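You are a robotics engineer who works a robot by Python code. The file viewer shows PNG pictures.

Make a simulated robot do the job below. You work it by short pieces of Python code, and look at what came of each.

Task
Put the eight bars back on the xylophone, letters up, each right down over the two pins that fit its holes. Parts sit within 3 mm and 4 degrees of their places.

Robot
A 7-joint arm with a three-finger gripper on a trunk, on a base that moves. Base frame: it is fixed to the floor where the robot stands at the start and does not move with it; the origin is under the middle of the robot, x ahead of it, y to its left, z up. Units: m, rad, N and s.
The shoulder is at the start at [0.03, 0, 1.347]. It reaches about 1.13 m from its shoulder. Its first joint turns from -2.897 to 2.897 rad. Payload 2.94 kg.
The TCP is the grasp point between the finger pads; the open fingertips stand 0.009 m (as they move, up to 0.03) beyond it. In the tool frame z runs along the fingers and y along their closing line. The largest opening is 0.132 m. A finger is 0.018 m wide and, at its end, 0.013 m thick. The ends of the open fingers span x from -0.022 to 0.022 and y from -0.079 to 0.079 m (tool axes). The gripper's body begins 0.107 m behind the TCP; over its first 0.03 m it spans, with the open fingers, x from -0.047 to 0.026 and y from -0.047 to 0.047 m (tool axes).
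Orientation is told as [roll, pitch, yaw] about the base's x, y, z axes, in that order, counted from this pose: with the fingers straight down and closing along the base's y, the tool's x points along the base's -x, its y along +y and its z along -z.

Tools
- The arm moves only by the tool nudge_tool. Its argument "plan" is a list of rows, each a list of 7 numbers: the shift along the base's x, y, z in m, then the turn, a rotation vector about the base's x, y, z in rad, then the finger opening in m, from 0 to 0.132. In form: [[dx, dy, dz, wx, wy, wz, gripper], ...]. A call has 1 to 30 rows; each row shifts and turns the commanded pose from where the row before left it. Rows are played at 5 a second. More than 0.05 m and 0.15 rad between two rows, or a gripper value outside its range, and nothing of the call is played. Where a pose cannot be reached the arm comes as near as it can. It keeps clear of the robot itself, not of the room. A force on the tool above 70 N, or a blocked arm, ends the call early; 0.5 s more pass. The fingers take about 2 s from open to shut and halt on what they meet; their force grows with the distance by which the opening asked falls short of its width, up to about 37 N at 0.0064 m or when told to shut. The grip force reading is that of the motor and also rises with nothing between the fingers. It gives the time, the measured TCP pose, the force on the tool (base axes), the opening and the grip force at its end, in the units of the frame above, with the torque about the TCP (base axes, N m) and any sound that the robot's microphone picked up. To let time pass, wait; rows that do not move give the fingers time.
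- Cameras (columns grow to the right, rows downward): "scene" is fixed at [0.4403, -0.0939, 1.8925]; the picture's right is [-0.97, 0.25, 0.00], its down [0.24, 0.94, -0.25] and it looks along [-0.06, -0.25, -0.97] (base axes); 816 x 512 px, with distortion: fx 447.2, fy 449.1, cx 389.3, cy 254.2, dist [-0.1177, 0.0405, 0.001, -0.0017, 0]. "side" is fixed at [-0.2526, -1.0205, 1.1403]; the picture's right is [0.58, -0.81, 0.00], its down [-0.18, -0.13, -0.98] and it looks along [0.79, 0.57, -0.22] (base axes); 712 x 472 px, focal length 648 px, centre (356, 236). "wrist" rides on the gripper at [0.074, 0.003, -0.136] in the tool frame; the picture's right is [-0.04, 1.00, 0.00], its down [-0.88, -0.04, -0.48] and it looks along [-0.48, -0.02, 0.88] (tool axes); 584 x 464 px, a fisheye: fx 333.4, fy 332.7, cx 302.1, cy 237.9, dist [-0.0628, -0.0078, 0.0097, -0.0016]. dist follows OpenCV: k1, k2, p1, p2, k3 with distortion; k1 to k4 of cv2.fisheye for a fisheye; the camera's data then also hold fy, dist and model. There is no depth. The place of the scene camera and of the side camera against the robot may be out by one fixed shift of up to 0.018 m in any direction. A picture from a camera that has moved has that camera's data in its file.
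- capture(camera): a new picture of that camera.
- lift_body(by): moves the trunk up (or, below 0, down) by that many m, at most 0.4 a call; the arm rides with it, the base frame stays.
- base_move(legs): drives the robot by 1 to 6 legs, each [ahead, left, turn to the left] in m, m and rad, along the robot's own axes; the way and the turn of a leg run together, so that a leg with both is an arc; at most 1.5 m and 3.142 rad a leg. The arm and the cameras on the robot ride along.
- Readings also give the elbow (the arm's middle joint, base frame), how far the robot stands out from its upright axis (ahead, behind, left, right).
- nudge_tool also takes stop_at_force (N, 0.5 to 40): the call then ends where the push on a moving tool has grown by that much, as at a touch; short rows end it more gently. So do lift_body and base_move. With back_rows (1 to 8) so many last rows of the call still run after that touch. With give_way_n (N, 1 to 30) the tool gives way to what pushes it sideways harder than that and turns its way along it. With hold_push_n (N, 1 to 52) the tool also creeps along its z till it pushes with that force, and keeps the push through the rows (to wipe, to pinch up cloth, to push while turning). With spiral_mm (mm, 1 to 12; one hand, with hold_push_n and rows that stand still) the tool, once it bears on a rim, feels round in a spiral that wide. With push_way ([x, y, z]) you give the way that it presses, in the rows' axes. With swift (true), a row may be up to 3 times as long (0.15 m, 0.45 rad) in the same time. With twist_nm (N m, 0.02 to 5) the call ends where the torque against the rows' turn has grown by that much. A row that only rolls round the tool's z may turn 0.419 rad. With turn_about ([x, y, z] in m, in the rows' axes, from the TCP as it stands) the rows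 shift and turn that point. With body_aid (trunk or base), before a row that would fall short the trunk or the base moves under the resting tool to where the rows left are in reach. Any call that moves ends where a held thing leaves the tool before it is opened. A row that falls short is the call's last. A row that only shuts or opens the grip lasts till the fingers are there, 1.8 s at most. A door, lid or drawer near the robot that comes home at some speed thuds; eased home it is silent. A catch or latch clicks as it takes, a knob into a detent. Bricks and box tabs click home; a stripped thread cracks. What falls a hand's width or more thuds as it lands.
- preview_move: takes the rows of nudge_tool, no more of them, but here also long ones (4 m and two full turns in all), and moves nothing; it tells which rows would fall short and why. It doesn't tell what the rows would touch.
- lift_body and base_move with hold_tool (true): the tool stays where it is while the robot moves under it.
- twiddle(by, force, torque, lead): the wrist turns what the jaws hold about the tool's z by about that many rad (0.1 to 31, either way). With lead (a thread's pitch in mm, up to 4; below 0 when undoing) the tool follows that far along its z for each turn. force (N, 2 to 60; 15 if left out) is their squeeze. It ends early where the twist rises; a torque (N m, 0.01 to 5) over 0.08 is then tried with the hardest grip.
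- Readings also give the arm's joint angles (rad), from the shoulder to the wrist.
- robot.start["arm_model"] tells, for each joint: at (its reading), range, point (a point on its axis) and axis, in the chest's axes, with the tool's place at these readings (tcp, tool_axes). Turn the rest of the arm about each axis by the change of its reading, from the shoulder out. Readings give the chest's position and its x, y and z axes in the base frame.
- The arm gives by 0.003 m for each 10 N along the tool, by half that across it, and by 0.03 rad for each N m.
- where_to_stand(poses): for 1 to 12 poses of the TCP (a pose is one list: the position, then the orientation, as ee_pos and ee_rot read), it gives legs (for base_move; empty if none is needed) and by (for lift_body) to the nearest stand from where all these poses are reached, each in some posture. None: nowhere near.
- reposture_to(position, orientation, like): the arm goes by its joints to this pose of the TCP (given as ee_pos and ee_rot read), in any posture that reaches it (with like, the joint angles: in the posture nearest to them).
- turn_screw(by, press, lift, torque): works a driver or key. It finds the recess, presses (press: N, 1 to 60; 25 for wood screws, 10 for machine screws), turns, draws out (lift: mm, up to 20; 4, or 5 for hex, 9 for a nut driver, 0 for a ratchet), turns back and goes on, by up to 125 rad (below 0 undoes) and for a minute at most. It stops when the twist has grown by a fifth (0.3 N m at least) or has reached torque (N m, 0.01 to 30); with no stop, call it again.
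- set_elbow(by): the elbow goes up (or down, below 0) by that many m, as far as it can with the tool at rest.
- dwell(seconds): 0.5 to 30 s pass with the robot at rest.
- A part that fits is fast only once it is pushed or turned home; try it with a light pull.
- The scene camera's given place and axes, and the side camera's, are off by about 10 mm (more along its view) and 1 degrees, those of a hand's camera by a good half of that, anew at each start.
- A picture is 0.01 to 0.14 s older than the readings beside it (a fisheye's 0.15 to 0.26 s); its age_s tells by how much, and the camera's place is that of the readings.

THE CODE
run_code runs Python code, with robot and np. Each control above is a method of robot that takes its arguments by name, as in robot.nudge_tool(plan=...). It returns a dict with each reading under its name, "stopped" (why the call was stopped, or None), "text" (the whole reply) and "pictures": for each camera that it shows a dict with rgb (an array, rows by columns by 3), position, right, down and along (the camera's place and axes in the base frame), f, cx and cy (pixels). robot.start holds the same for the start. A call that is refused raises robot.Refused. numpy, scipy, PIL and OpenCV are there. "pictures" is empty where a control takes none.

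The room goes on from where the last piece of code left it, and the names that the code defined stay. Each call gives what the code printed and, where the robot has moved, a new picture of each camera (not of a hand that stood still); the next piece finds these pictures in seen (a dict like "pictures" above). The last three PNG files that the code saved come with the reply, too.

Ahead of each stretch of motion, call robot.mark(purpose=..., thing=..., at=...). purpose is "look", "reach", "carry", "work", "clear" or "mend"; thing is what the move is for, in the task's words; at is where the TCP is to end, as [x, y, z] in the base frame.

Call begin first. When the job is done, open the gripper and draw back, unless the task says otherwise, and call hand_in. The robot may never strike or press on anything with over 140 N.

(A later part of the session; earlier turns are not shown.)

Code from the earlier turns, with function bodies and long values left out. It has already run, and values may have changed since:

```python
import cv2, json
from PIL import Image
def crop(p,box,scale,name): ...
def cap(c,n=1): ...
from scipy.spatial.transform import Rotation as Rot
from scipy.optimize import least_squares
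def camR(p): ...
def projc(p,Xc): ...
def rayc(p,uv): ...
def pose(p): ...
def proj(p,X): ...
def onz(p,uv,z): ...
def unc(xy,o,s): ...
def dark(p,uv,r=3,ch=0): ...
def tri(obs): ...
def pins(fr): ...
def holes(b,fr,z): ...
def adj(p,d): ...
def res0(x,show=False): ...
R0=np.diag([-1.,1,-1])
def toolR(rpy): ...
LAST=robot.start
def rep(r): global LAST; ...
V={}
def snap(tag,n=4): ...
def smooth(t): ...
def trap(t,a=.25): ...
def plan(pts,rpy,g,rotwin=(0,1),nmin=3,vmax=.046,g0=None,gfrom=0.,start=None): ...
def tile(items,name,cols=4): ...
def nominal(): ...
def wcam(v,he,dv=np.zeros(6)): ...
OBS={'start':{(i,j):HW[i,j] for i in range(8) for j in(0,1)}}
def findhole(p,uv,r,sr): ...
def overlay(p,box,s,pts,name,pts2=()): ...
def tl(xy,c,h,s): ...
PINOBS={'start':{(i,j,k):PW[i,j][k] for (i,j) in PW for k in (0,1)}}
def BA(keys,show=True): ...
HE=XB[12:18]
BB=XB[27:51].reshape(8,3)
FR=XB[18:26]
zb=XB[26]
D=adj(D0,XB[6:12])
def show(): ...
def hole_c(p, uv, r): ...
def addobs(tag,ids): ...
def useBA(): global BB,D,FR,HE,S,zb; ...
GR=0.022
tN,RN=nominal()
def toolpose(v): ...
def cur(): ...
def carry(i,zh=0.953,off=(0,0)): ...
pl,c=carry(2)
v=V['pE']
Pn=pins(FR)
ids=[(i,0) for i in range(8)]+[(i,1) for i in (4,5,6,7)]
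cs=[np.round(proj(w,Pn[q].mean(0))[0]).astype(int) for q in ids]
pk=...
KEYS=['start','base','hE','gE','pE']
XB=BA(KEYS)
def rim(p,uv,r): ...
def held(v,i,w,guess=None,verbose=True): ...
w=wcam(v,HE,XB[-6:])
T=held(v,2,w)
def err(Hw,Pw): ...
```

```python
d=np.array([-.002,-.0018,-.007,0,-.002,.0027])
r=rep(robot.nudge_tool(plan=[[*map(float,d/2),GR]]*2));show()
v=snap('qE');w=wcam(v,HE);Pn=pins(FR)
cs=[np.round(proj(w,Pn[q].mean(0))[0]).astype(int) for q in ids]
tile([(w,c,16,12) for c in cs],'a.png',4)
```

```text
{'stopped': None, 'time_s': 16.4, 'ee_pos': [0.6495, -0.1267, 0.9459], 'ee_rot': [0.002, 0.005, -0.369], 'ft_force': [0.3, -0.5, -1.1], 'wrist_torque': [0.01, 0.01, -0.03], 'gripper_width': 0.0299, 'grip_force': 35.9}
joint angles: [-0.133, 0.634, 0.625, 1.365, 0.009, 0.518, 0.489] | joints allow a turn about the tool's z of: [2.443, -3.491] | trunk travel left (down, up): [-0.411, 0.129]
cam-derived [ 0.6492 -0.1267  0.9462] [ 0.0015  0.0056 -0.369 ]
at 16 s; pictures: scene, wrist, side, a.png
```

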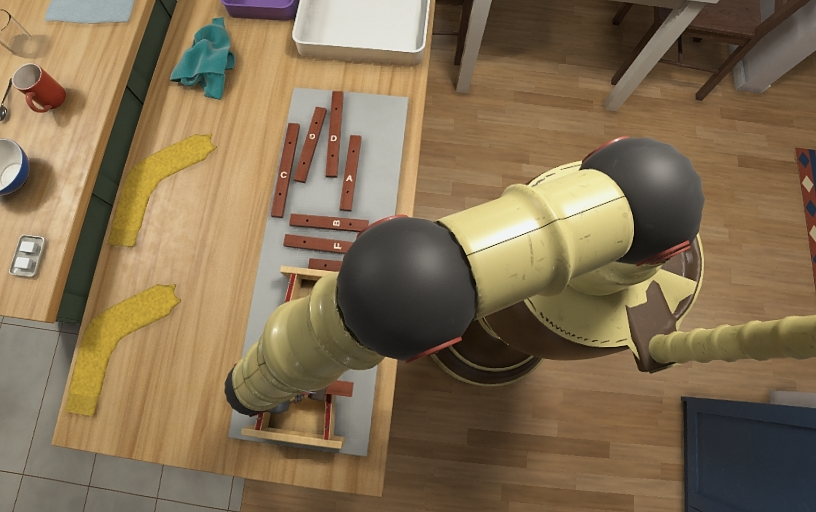

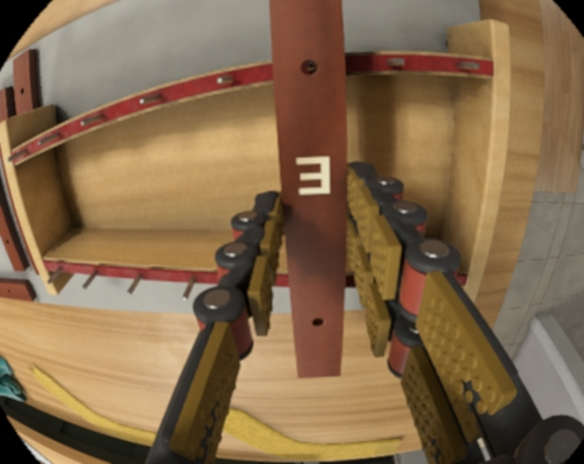

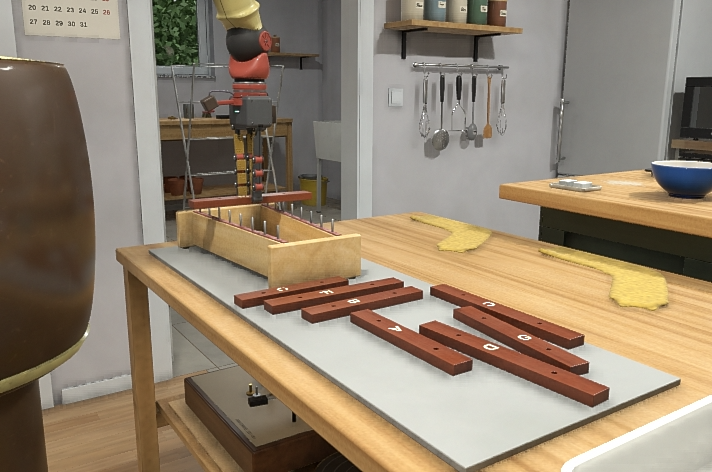

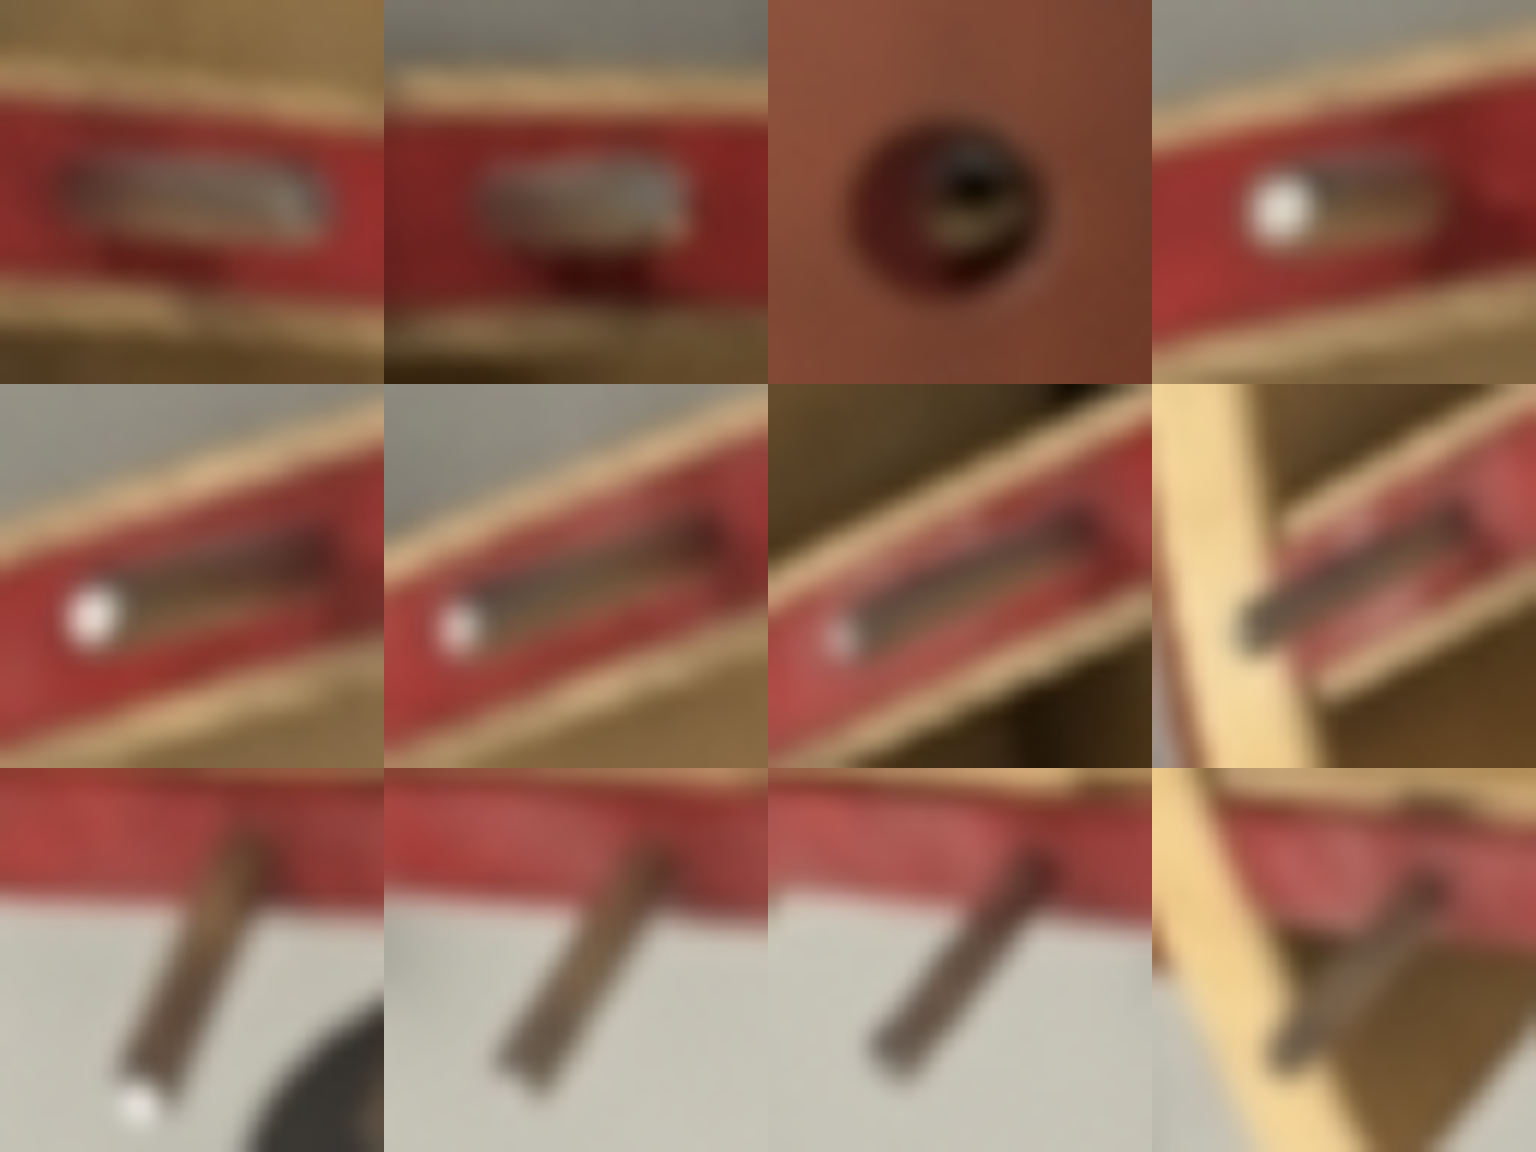

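```python
from scipy.ndimage import map_coordinates
HM=np.zeros((464,584),np.uint8)
cv2.fillPoly(HM,[np.array([(262,0),(352,0),(353,155),(380,158),(410,178),(434,210),(468,250),(470,290),(584,430),(584,464),(135,464),(188,330),(188,295),(208,262),(212,245),(228,210),(250,186),(274,184)])],1)
yy,xx=np.mgrid[:464,:584];HM[np.hypot(xx-302,yy-238)>335]=1;HM[:,:5]=1;HM[:,-5:]=1;HM[:5]=1
PLACED=set();RP=.002;TH=.013
def sil(w,fr):
    Pn=pins(fr);X=[];N=[];I=[]
    for i in range(8):
        for j in (0,1):
            b,t=Pn[i,j];d=b-w['t'];dh=np.array([d[0],d[1],0]);L=np.linalg.norm(dh)
            if L<.02: continue
            dh/=L;n=np.array([-dh[1],dh[0],0]);z0=b[2]+(TH+.003 if i in PLACED else .004)
            for z in np.arange(t[2]-.002,z0,-.002):
                for s in(-1,1): X.append([b[0],b[1],z]+n*s*RP);N.append(n*s);I.append((i,j,0))
            c=t-[0,0,.0015];e=c-w['t'];e/=np.linalg.norm(e);m=np.cross(e,n);m*=np.sign(m[2])
            for a in np.linspace(.5,np.pi-.5,5):
                k=n*np.cos(a)+m*np.sin(a);X.append(c+k*RP);N.append(k);I.append((i,j,1))
    X=np.array(X);N=np.array(N);I=np.array(I);u=np.round(proj(w,X)).astype(int)
    ok=(u[:,0]>=0)&(u[:,0]<584)&(u[:,1]>=0)&(u[:,1]<464);ok[ok]=HM[u[ok,1],u[ok,0]]==0
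    return X[ok],N[ok],I[ok]
def feat(p):
    f=p['f32'];return np.dstack([(f[...,0]-f[...,1])/(f.sum(2)+20)*300,np.log(f[...,1]+10)*35])
def samp(F,u): return np.stack([map_coordinates(F[...,k],[u[...,1],u[...,0]],order=1,mode='nearest') for k in range(F.shape[2])],-1)
def track(v,name=None):
    F=feat(v['wrist']);dv=np.zeros(6);w=wcam(v,HE);X,N,I=sil(w,FR)
    def nrm(w): u=proj(w,X);n=proj(w,X+N*1e-4)-u;return u,n/np.linalg.norm(n,axis=1)[:,None]
    u,n=nrm(w);best=-1
    for dx in np.arange(-.003,.0031,.0005):
        for dy in np.arange(-.003,.0031,.0005):
            u=proj(w,X-[dx,dy,0]);sc=np.sqrt(np.linalg.norm(samp(F,u+n*.7)-samp(F,u-n*.7),axis=1)).mean()
            if sc>best:best=sc;dv[:2]=dx,dy
    ex=np.zeros(2)
    for it in range(4):
        w=wcam(v,HE,dv);X,N,I=sil(w,FR);u,n=nrm(w);ss=np.arange(-2,2.01,.1);U=u[:,None]+n[:,None]*ss[None,:,None]
        g=np.linalg.norm(samp(F,U+n[:,None]*.75)-samp(F,U-n[:,None]*.75),axis=2);k=g.argmax(1);ok=(k>0)&(k<len(ss)-1)&(g.max(1)>6);m=u+n*ss[k][:,None]
        def res(x): return np.r_[(((proj(wcam(v,HE,x[:6]),X+N*x[6:][I[:,2]][:,None])-m)*n).sum(1)/.7)[ok],x[:3]/.0015,x[3:6]/.003,x[6:]/.0004]
        o=least_squares(res,np.r_[dv,ex],loss='soft_l1',x_scale='jac');dv=o.x[:6];ex=o.x[6:]
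    w=wcam(v,HE,dv);print('track dv',dv,ex,'n',ok.sum(),'rms px',(np.sqrt((o.fun[:ok.sum()]**2).mean())*.7).round(2))
    if name:
        s=3;c=cv2.resize(w['rgb'][20:340],None,fx=s,fy=s,interpolation=cv2.INTER_CUBIC)
        for q in proj(w,X): cv2.circle(c,tuple(np.round((q-[0,20]+.5)*s-.5).astype(int).tolist()),1,(0,255,0),-1)
        Image.fromarray(c).save(name)
    return w
for k in('pE','qE'):
    w=track(V[k],'a.png');T=held(V[k],2,w,verbose=False);print(err(w['tt']+T@w['Rt'].T,pins(FR)[2,:,1]))
```

```text
track dv [-0.0004  0.001   0.0008 -0.0099 -0.0046  0.0012] [-0.0001 -0.0001] n 230 rms px 0.65
pin-hole (along,left) mm [[-0.91, -2.86], [-0.91, -2.56]] bar top z [0.9335 0.9339] pin top [0.9106 0.9106]
(array([-0.0018, -0.0022, -0.0231]), np.float64(0.00219989135515819))
track dv [-0.0005  0.0005  0.0008 -0.0063 -0.0048 -0.0003] [-0.0001 -0.0001] n 228 rms px 0.59
pin-hole (along,left) mm [[-0.76, 1.28], [-0.76, 1.77]] bar top z [0.9264 0.9266] pin top [0.9106 0.9106]
(array([-0.0002,  0.0017, -0.0159]), np.float64(0.003555135368514706))
at 16 s; pictures: a.png
```

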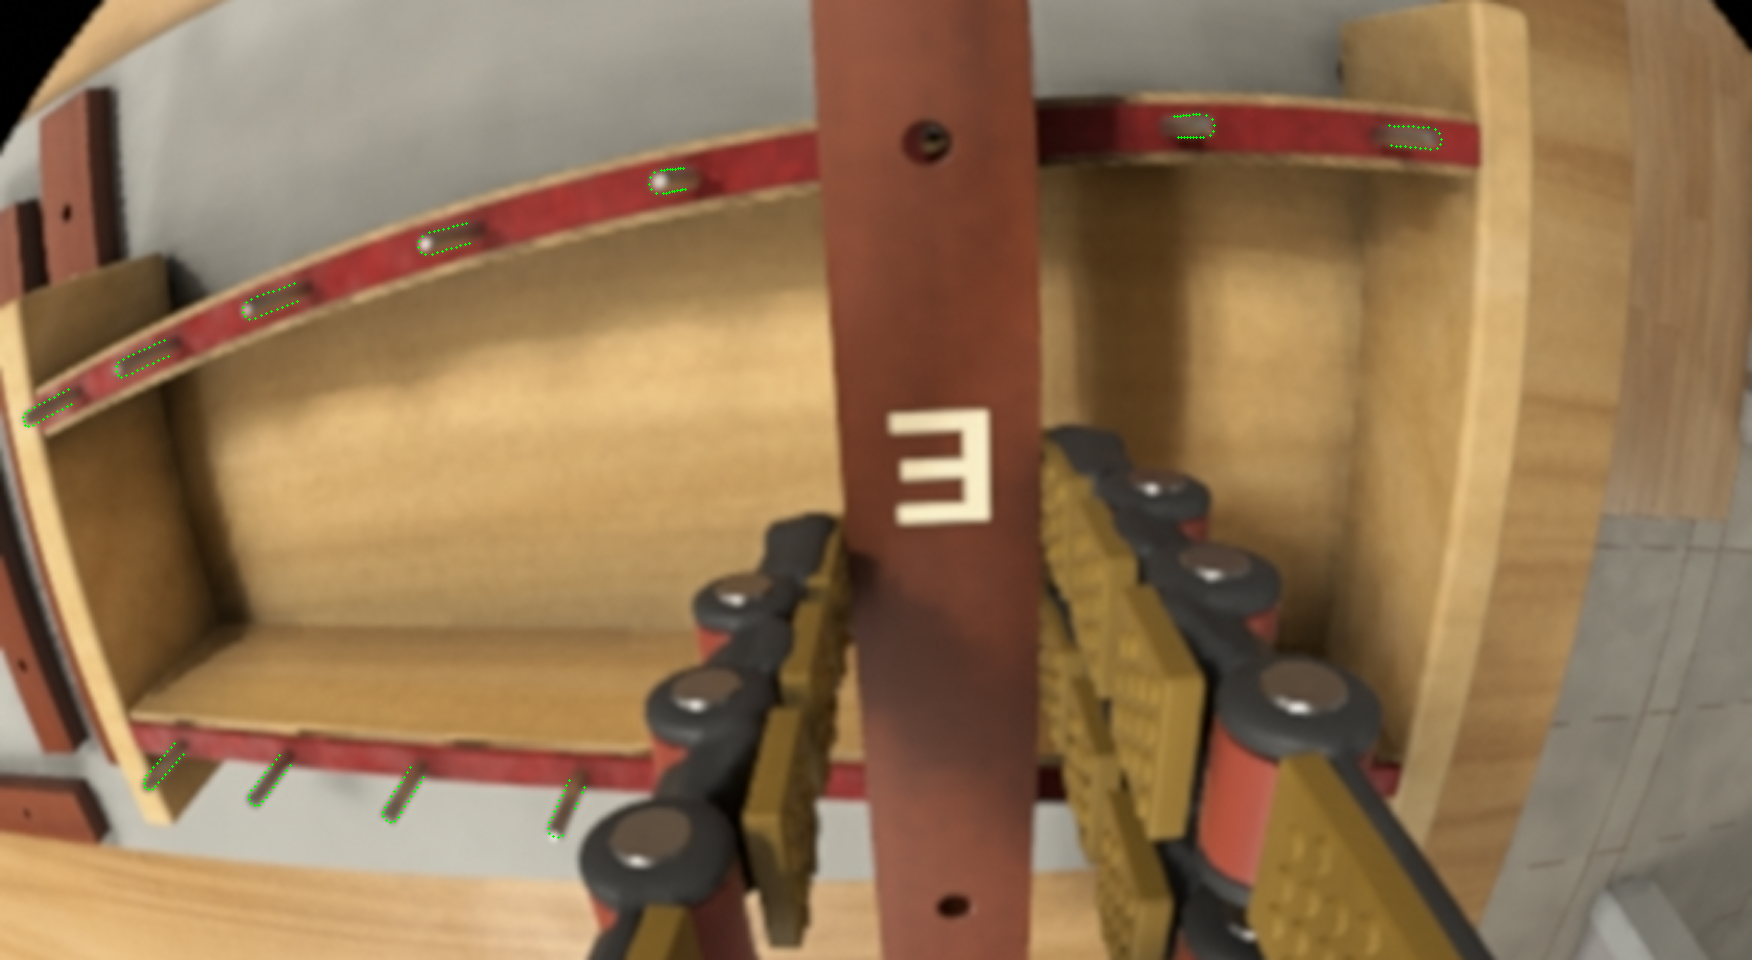

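```python
CMD=[np.array([.6484,-.1278,.9443])]
def do(pl,**kw):
    r=rep(robot.nudge_tool(plan=pl,**kw));CMD[0]=CMD[0]+np.array(pl)[:,:3].sum(0);print('meas-cmd mm',((np.array(r['ee_pos'])-CMD[0])*1000).round(1),'base',r['robot x, y, heading'],r['chest position']);return r
def check(tag,i,guess=None):
    v=snap(tag);w=track(v,'a.png');T=held(v,i,w,guess,verbose=False);print('in tool',T.round(4).tolist());e=err(w['tt']+T@w['Rt'].T,pins(FR)[i,:,1]);print(e)
    c=np.round(proj(w,w['tt']+T@w['Rt'].T)).astype(int);cd=np.round(proj(D,pins(FR)[i,:,1])).astype(int)
    tile([(w,c[0],16,10),(w,c[1],16,10),(v['side'],cd[0],20,8),(v['side'],cd[1],20,8)],'b.png',4)
    return e
r=do([[-.0003,.001,-.0015,0,0,.003,GR]]);e=check('rE',2)
```

```text
{'stopped': None, 'time_s': 17.0, 'ee_pos': [0.6488, -0.1263, 0.9433], 'ee_rot': [-0.002, 0.006, -0.359], 'ft_force': [-0.8, -0.8, -1.2], 'wrist_torque': [0.01, 0.02, 0.02], 'gripper_width': 0.0299, 'grip_force': 35.5}
joint angles: [-0.134, 0.635, 0.627, 1.365, 0.007, 0.515, 0.483] | joints allow a turn about the tool's z of: [2.443, -3.491] | trunk travel left (down, up): [-0.411, 0.129]
meas-cmd mm [0.7 0.5 0.5] base [0.0206, -0.2019, -0.005] [0.0276, -0.2024, 1.3474]
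track dv [-0.0004  0.0009  0.0016 -0.0073 -0.0064 -0.007 ] [-0.     -0.0002] n 228 rms px 0.61
in tool [[0.0675, -0.0001, 0.0206], [-0.0689, -0.0003, 0.0206]]
pin-hole (along,left) mm [[-0.05, 1.05], [-0.05, 1.2]] bar top z [0.9245 0.9248] pin top [0.9106 0.9106]
(array([ 0.0004,  0.0011, -0.014 ]), np.float64(0.0011500186011303981))
at 17 s; pictures: scene, wrist, side, a.png, b.png
```

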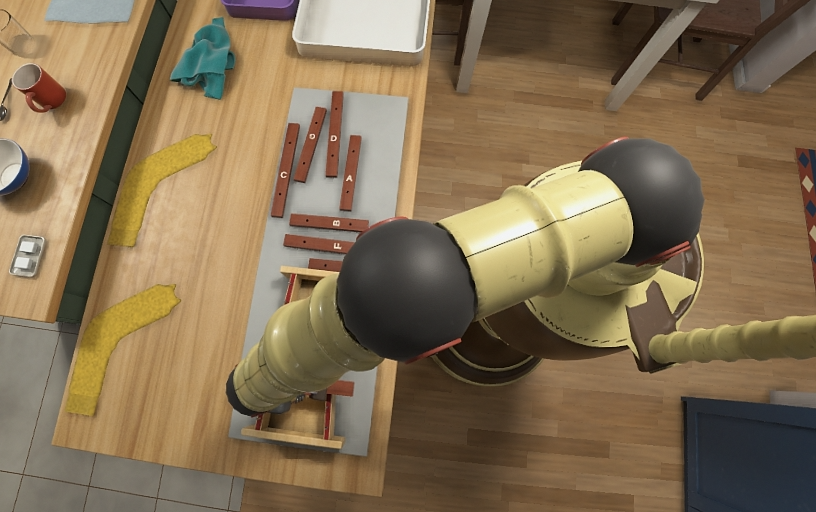

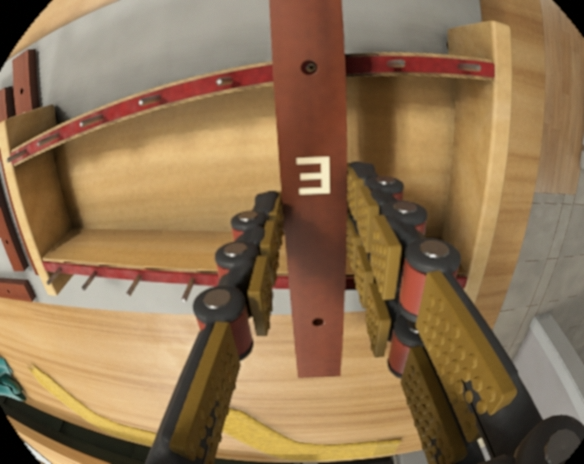

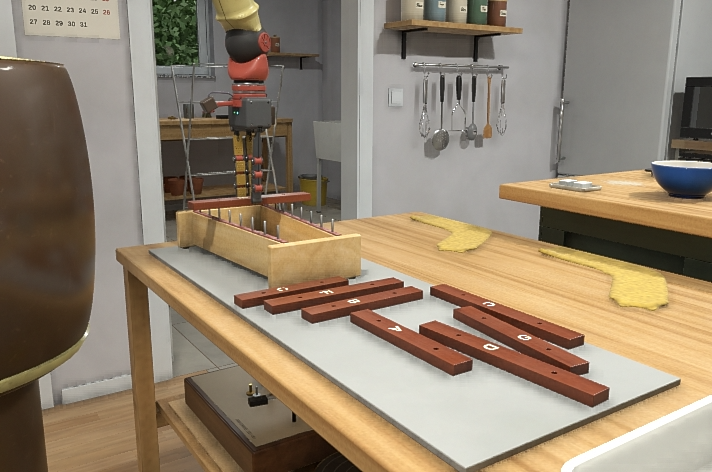

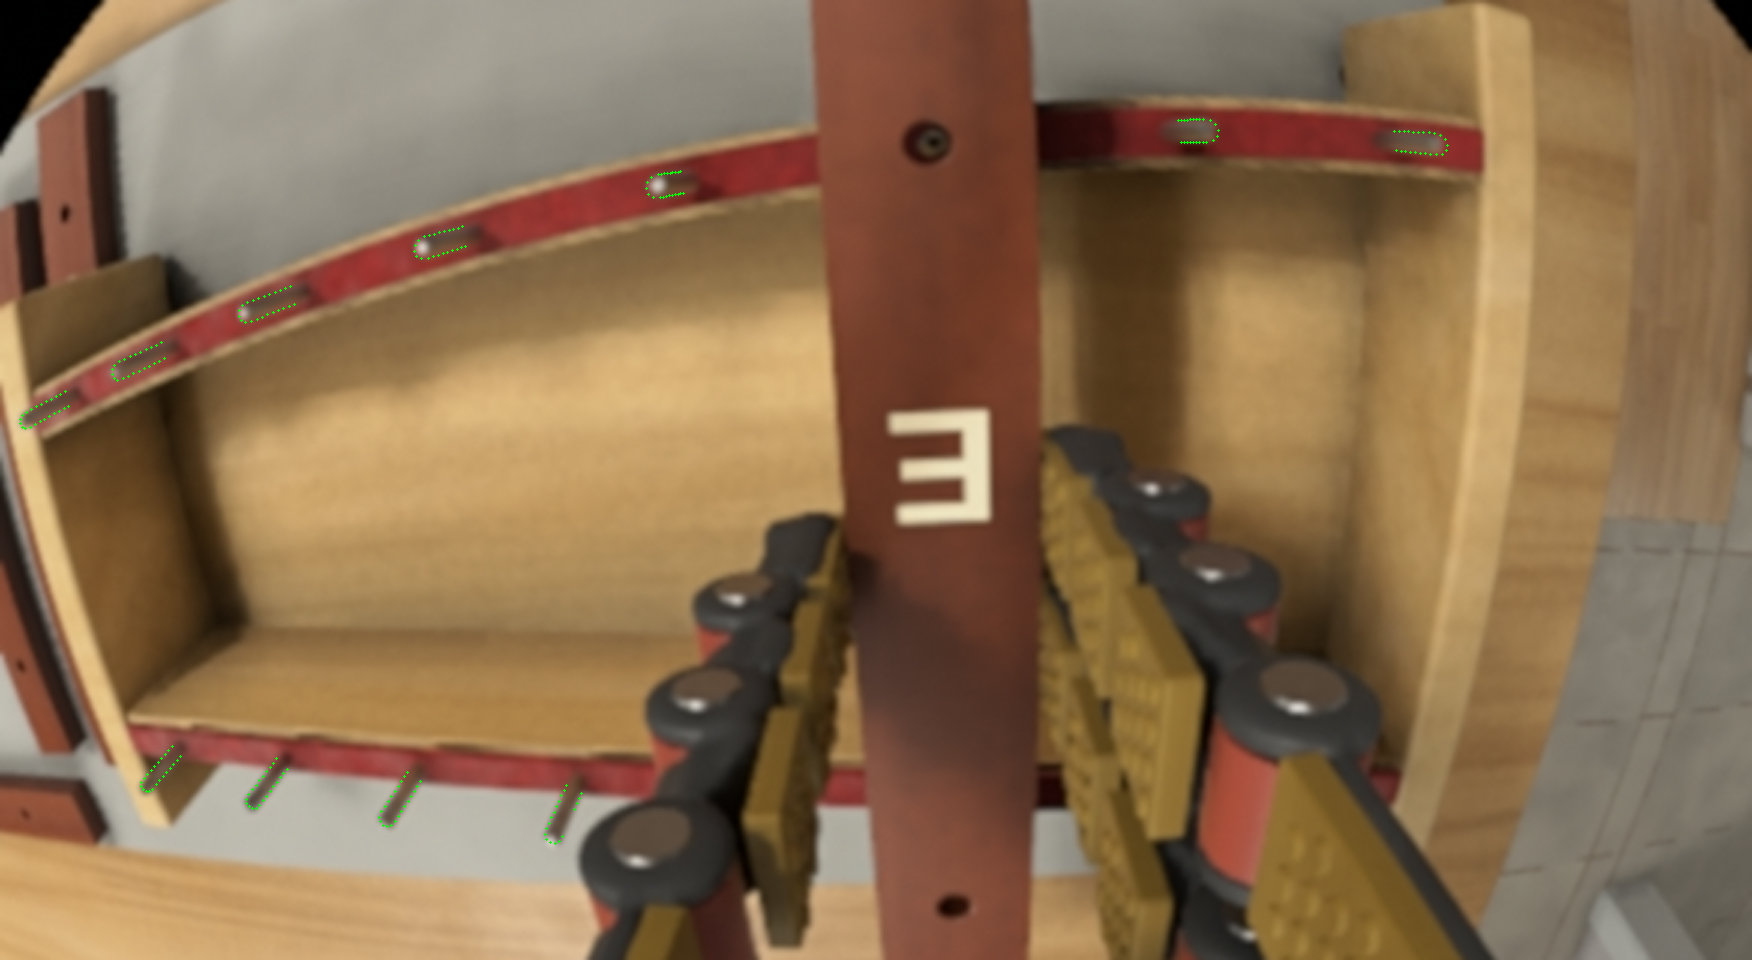

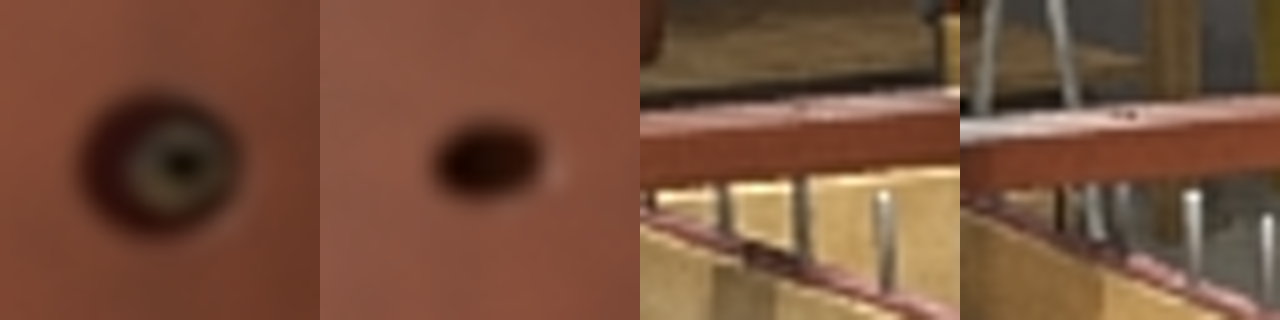

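```python
r=do([[.0003,.0008,-.001,0,0,0,GR]]+[[0,0,-.003,0,0,0,GR]]+[[0,0,-.0045,0,0,0,GR]]*4+[[0,0,-.002,0,0,0,GR]]*2,stop_at_force=5);e=check('sE',2)
```

```text
{'stopped': None, 'time_s': 18.8, 'ee_pos': [0.6481, -0.1237, 0.9219], 'ee_rot': [0.003, 0.002, -0.36], 'ft_force': [0.2, 0.4, 3.3], 'wrist_torque': [-0.01, -0.27, 0.05], 'gripper_width': 0.0299, 'grip_force': 36.1}
joint angles: [-0.138, 0.675, 0.635, 1.342, 0.007, 0.483, 0.485] | joints allow a turn about the tool's z of: [2.443, -3.491] | trunk travel left (down, up): [-0.411, 0.129]
meas-cmd mm [-0.3  2.3  5.1] base [0.0206, -0.2019, -0.005] [0.0271, -0.2023, 1.3475]
track dv [-0.0001  0.0004  0.0011 -0.0068 -0.0094 -0.0009] [ 0.     -0.0001] n 221 rms px 0.62
in tool [[0.0672, -0.0002, 0.0182], [-0.0692, -0.0008, 0.0182]]
pin-hole (along,left) mm [[0.56, -0.3], [0.57, -0.65]] bar top z [0.9041 0.9054] pin top [0.9106 0.9106]
(array([ 0.0004, -0.0006,  0.0059]), np.float64(-0.002570231157833558))
at 19 s; pictures: scene, wrist, side, a.png, b.png
```

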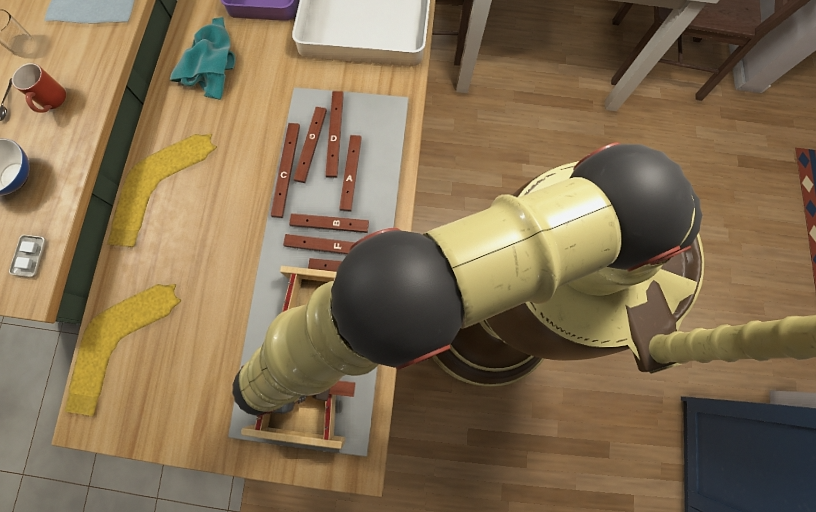

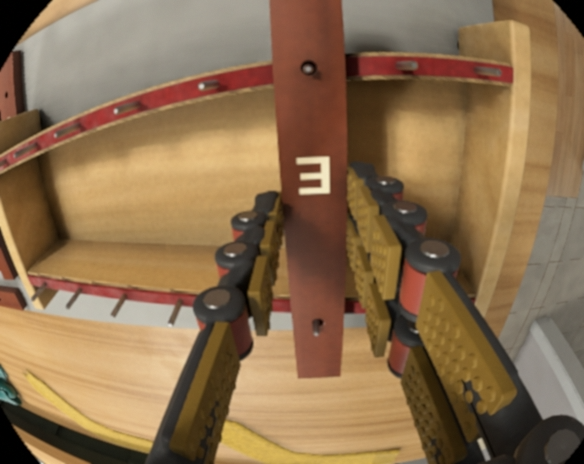

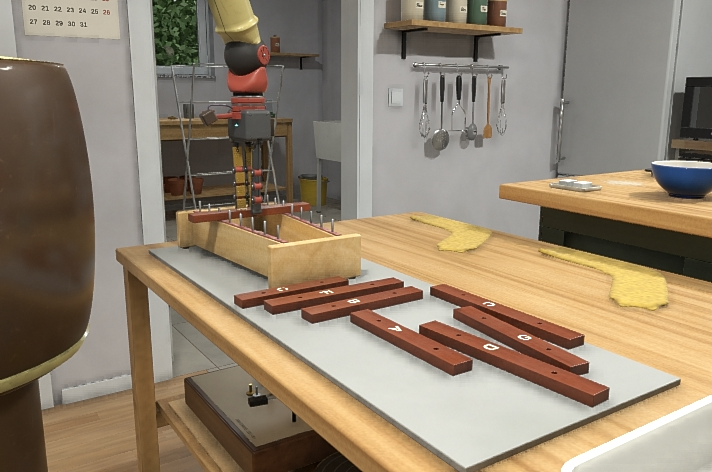

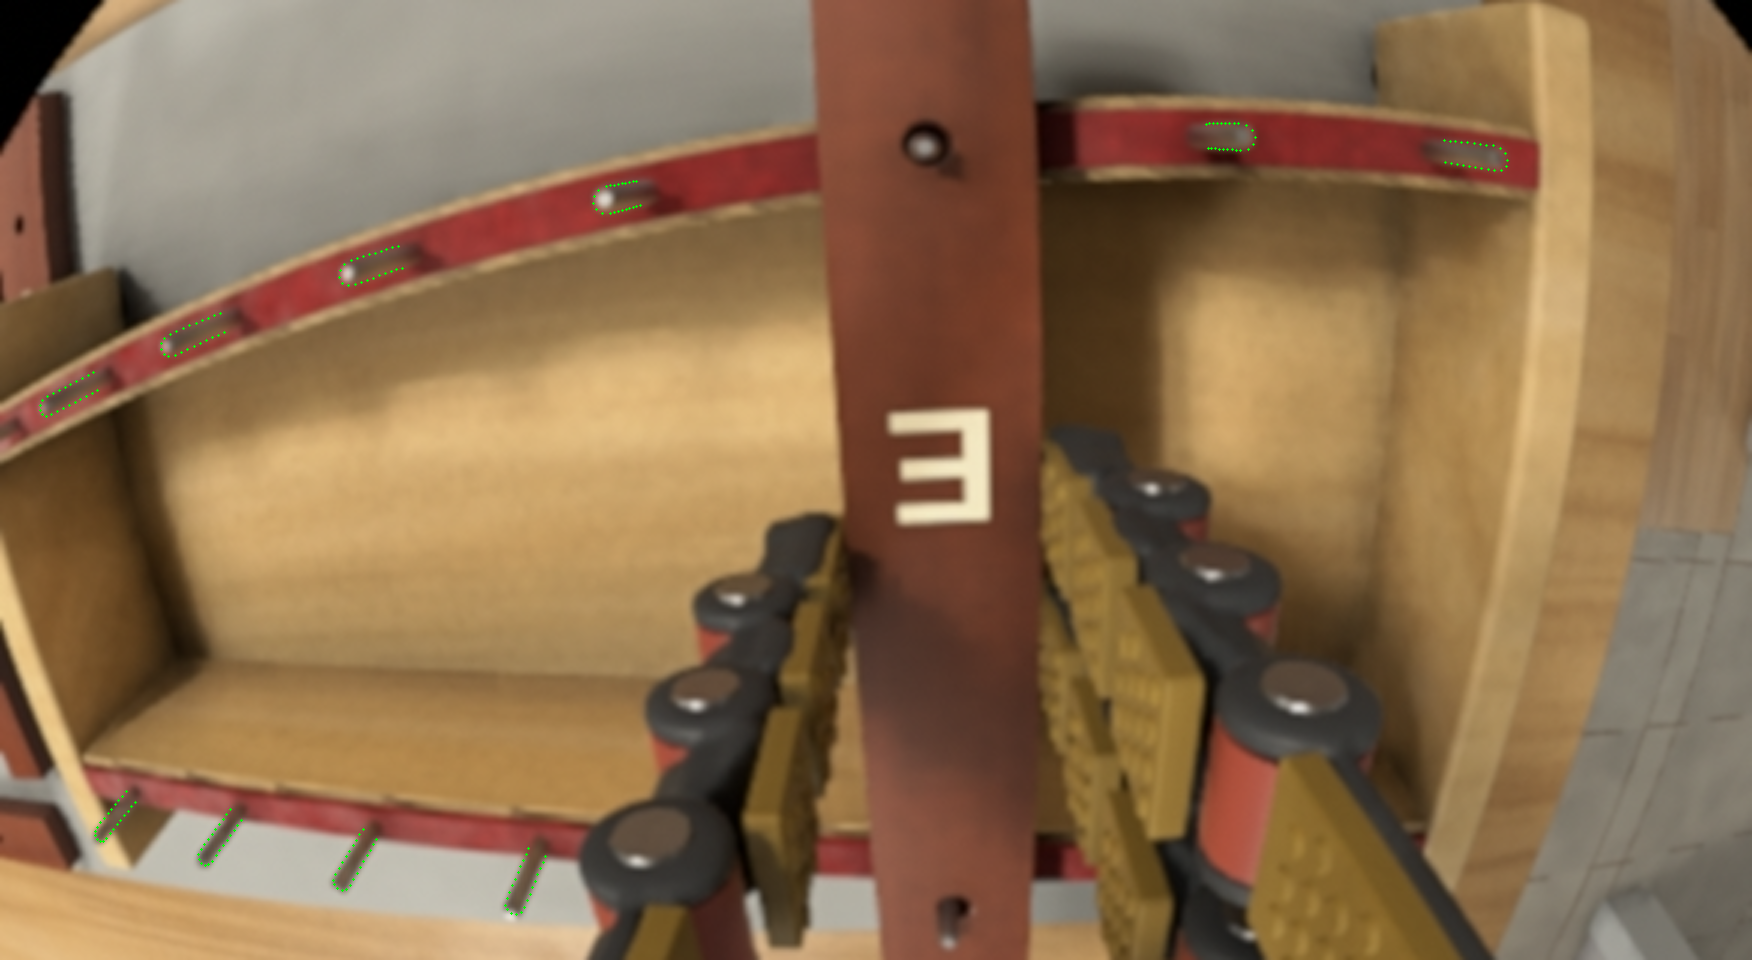

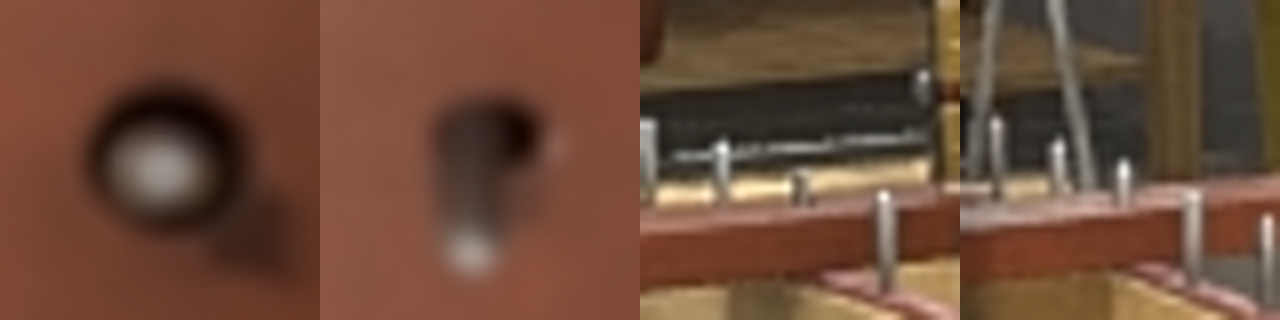

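```python
OP=0.042
def release(name,g=OP):
    p,_=cur();robot.mark(purpose='clear',thing='bar '+name,at=[float(p[0]),float(p[1]),float(p[2])]);return do([[0,0,0,0,0,0,g]])
def gpose(i,along=0,left=0):
    b=BB[i];u=np.array([np.cos(b[2]),np.sin(b[2])]);return b[:2]+u*along+np.array([-u[1],u[0]])*left,b[2]
LBL=dict(zip(range(8),['long C','D','E','F','G','A','B','short C']))
def reach(i,along=0,left=0,z=.868,g=OP,zc=1.0):
    p,_=cur();c,a=gpose(i,along,left)
    pl=plan([[p[0],p[1],p[2]+.02],[p[0],p[1],1.0],[c[0],c[1],zc],[c[0],c[1],z]],[0,0,a],g,rotwin=(.18,.95),nmin=10)
    t=robot.preview_move(plan=pl)['text'];print(len(pl),t);assert t.startswith('every')
    robot.mark(purpose='reach',thing='bar '+LBL[i],at=[float(c[0]),float(c[1]),.844]);return do(pl)
def seebar(tag,i):
    v=snap(tag);w=wcam(v,HE);H=holes(BB,FR,zb)[i];uv=[]
    for j in(0,1): uv.append(findhole(w,proj(w,H[j])[0],333*.003/np.linalg.norm(H[j]-w['t'])+2.5,8))
    X=onz(w,uv,zb);d=X[1]-X[0];print('bar seen',X.mean(0),np.arctan2(d[1],d[0]),'model',BB[i],'spacing',np.linalg.norm(d),FR[4]-FR[5]*i);print('in tool',((X-w['tt'])@w['Rt']).round(4).tolist())
    return np.r_[X.mean(0)[:2],np.arctan2(d[1],d[0])]
release('E');snap('oE')
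reach(4,left=.001);bG=seebar('hG',4)
crop(V['hG']['side'],(160,170,380,290),6,'a.png')
```

```text
{'stopped': None, 'time_s': 19.8, 'ee_pos': [0.6478, -0.1244, 0.9197], 'ee_rot': [0.001, 0.002, -0.36], 'ft_force': [-0.2, 0.0, -0.9], 'wrist_torque': [-0.01, 0.0, 0.0], 'gripper_width': 0.0419, 'grip_force': 0.0}
mean force: [-0.1, 0.08, 1.14] | joint angles: [-0.138, 0.677, 0.637, 1.34, 0.005, 0.482, 0.487] | joints allow a turn about the tool's z of: [2.443, -3.491] | trunk travel left (down, up): [-0.411, 0.129]
meas-cmd mm [-0.6  1.6  2.9] base [0.0206, -0.2019, -0.005] [0.0273, -0.2023, 1.3475]
22 every row is in reach
{'stopped': None, 'time_s': 25.4, 'ee_pos': [0.5091, -0.7264, 0.8655], 'ee_rot': [0.001, -0.001, 1.096], 'ft_force': [-0.5, -0.3, 0.4], 'wrist_torque': [-0.02, 0.02, 0.02], 'gripper_width': 0.0419, 'grip_force': 0.0}
joint angles: [0.845, 0.979, 0.508, 1.026, 0.005, 0.621, -1.95] | joints allow a turn about the tool's z of: [4.887, -1.047] | trunk travel left (down, up): [-0.411, 0.129]
meas-cmd mm [0.9 0.5 0.4] base [0.0206, -0.2019, -0.005] [0.026, -0.2105, 1.3467]
bar seen [ 0.5091 -0.725   0.8232] 1.0961422320286702 model [ 0.5083 -0.7257  1.0974] spacing 0.12340316027401724 0.12374288697241417
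in tool [[0.0605, 0.0007, 0.0424], [-0.0629, 0.0008, 0.0425]]
at 25 s; pictures: scene, wrist, side, a.png
```

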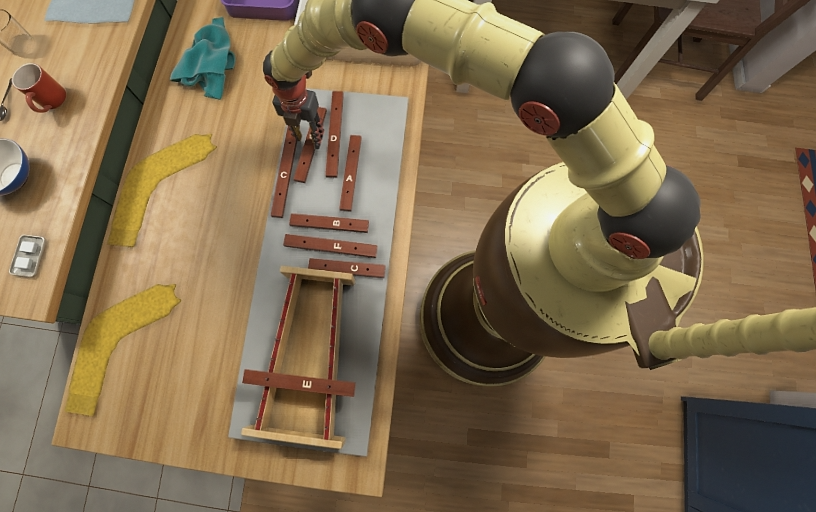

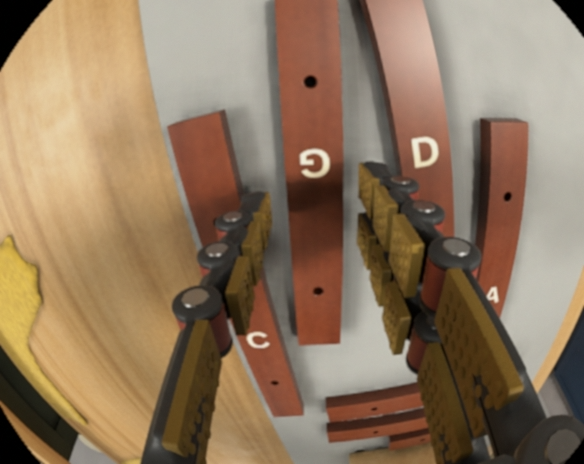

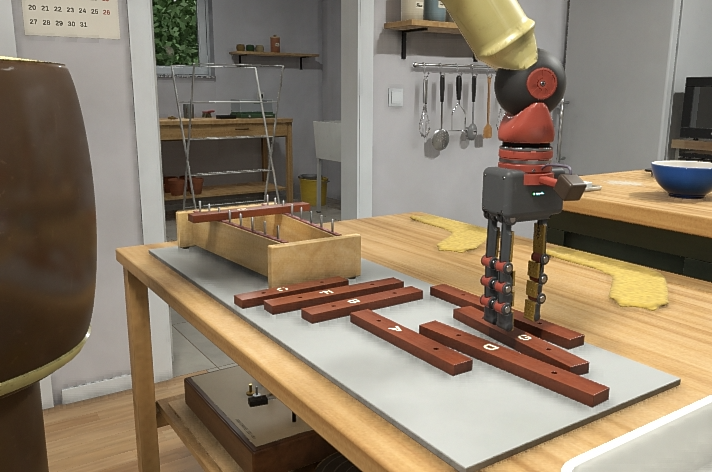

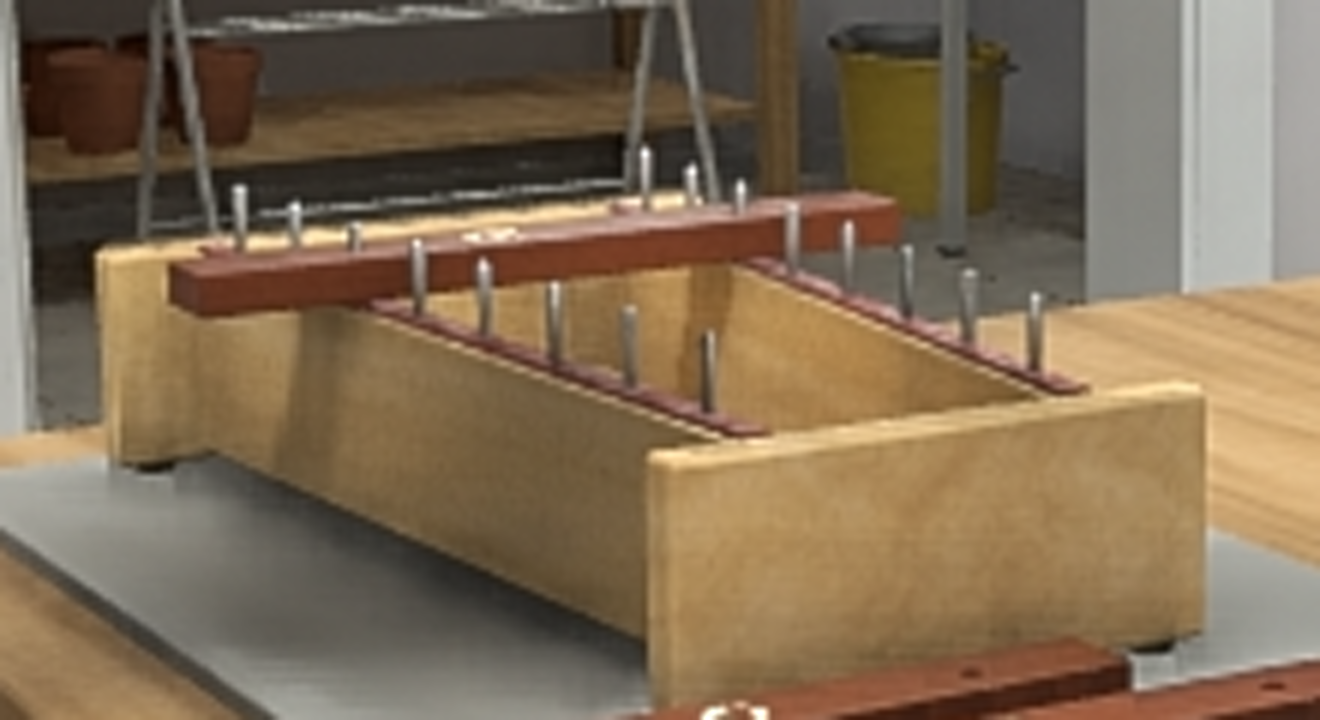

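```python
PLACED.add(2)
# keep a smoothed estimate of the commanded pose, so that single noisy readings do not enter the moves
EST=[CMD[0]+[.0003,.0013,.0012],cur()[1]]
def do(pl,free=True,**kw):
    r=rep(robot.nudge_tool(plan=pl,**kw));A=np.array(pl);p,q=cur()
    if r['stopped']: EST[:]=[p,q];return r
    EST[0]=EST[0]+A[:,:3].sum(0)
    for a in A: EST[1]=Rot.from_rotvec(a[3:6])*EST[1]
    dq=(q*EST[1].inv()).as_rotvec();print('meas-cmd mm',((p-EST[0])*1000).round(1),dq.round(4))
    if free: EST[0]=EST[0]+.15*(p-EST[0]);EST[1]=Rot.from_rotvec(.25*dq)*EST[1]
    return r
def release(name,g=OP):
    p,_=cur();robot.mark(purpose='clear',thing='bar '+name,at=[float(p[0]),float(p[1]),float(p[2])]);return do([[0,0,0,0,0,0,g]])
def reach(i,along=0,left=0,z=.868,g=OP,zc=1.0,g0=None):
    p=EST[0];c,a=gpose(i,along,left)
    pl=plan([[p[0],p[1],p[2]+.02],[p[0],p[1],1.0],[c[0],c[1],zc],[c[0],c[1],z]],[0,0,a],g,rotwin=(.18,.95),nmin=10,start=EST,g0=g0,gfrom=.3)
    t=robot.preview_move(plan=pl)['text'];print(len(pl),t);assert t.startswith('every')
    robot.mark(purpose='reach',thing='bar '+LBL[i],at=[float(c[0]),float(c[1]),.844]);return do(pl)
def grasp(i,b,along=0,left=0,z=.8437,g=OP):
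    u=np.array([np.cos(b[2]),np.sin(b[2])]);c=b[:2]+u*along+np.array([-u[1],u[0]])*left;p,q=cur();p=(p+EST[0])/2
    pl=plan([[c[0],c[1],(p[2]+z)/2],[c[0],c[1],z]],[0,0,b[2]],g,nmin=3,start=(p,EST[1]))
    r=do(pl);assert not r['stopped'] and abs(r['ft_force'][2])<3
    r=do([[0,0,0,0,0,0,GR]]);assert .027<r['gripper_width']<.032
def carry(i,zh=.951,along=0,zc=.995):
    p=EST[0];c=pins(FR)[i,:,1].mean(0);c[:2]+=along*np.array([np.cos(FR[2]),np.sin(FR[2])])
    pl=plan([[p[0],p[1],p[2]+.02],[p[0],p[1],zc],[c[0],c[1],1.01],[c[0],c[1],zh]],[0,0,FR[2]],GR,rotwin=(.17,.92),nmin=10,start=EST)
    t=robot.preview_move(plan=pl)['text'];print(len(pl),t);assert t.startswith('every')
    robot.mark(purpose='carry',thing='bar '+LBL[i],at=[float(c[0]),float(c[1]),0.922]);return do(pl)
grasp(4,bG,left=.0005);snap('cG');carry(4);e=check('pG',4)
```

```text
{'stopped': None, 'time_s': 26.5, 'ee_pos': [0.5094, -0.7242, 0.8446], 'ee_rot': [0.001, -0.001, 1.096], 'ft_force': [0.6, 0.4, -0.2], 'wrist_torque': [0.0, 0.0, -0.06], 'gripper_width': 0.0419, 'grip_force': 0.1}
joint angles: [0.845, 1.018, 0.51, 1.004, 0.005, 0.604, -1.95] | joints allow a turn about the tool's z of: [4.887, -1.047] | trunk travel left (down, up): [-0.411, 0.129]
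meas-cmd mm [0.6 0.1 0.8] [ 0.0018  0.0001 -0.0001]
{'stopped': None, 'time_s': 28.0, 'ee_pos': [0.5095, -0.7247, 0.8445], 'ee_rot': [0.005, -0.003, 1.095], 'ft_force': [-0.5, 0.4, 1.7], 'wrist_torque': [-0.23, 0.1, -0.08], 'gripper_width': 0.0298, 'grip_force': 36.5}
mean force: [0.04, 0.21, 0.15] | joint angles: [0.845, 1.021, 0.508, 1.0, 0.003, 0.611, -1.948] | joints allow a turn about the tool's z of: [4.887, -1.047] | trunk travel left (down, up): [-0.411, 0.129]
meas-cmd mm [ 0.8 -0.6  0.7] [ 0.0041  0.0032 -0.0006]
20 every row is in reach
{'stopped': 'stopped in row 6: the held thing left the tool; the commanded pose is now the measured one', 'time_s': 29.7, 'ee_pos': [0.5098, -0.7071, 0.9559], 'ee_rot': [0.004, 0.003, 1.005], 'ft_force': [0.3, -0.5, 0.5], 'wrist_torque': [0.04, -0.02, -0.02], 'gripper_width': 0.0218, 'grip_force': 0.1}
joint angles: [0.824, 0.778, 0.522, 1.166, -0.003, 0.672, -1.831] | joints allow a turn about the tool's z of: [4.712, -1.047] | trunk travel left (down, up): [-0.411, 0.129] | stopped in row 6: the held thing left the tool; the commanded pose is now the measured one
code19:30: RuntimeWarning: Mean of empty slice.
  u=proj(w,X-[dx,dy,0]);sc=np.sqrt(np.linalg.norm(samp(F,u+n*.7)-samp(F,u-n*.7),axis=1)).mean()
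numpy/_core/_methods.py:144: RuntimeWarning: invalid value encountered in divide
  ret = ret.dtype.type(ret / rcount)
code19:38: RuntimeWarning: Mean of empty slice.
  w=wcam(v,HE,dv);print('track dv',dv,ex,'n',ok.sum(),'rms px',(np.sqrt((o.fun[:ok.sum()]**2).mean())*.7).round(2))
numpy/_core/_methods.py:144: RuntimeWarning: invalid value encountered in scalar divide
  ret = ret.dtype.type(ret / rcount)
track dv [0. 0. 0. 0. 0. 0.] [0. 0.] n 0 rms px nan
in tool [[0.0613, 0.0036, 0.014], [-0.0622, -0.005, 0.014]]
pin-hole (along,left) mm [[-124.75, 566.76], [-33.85, 447.46]] bar top z [0.9425 0.942 ] pin top [0.9106 0.9106]
(array([ 0.1079,  0.5018, -0.0316]), np.float64(-1.3021760386261811))
at 30 s; pictures: scene, wrist, side, a.png, b.png
```

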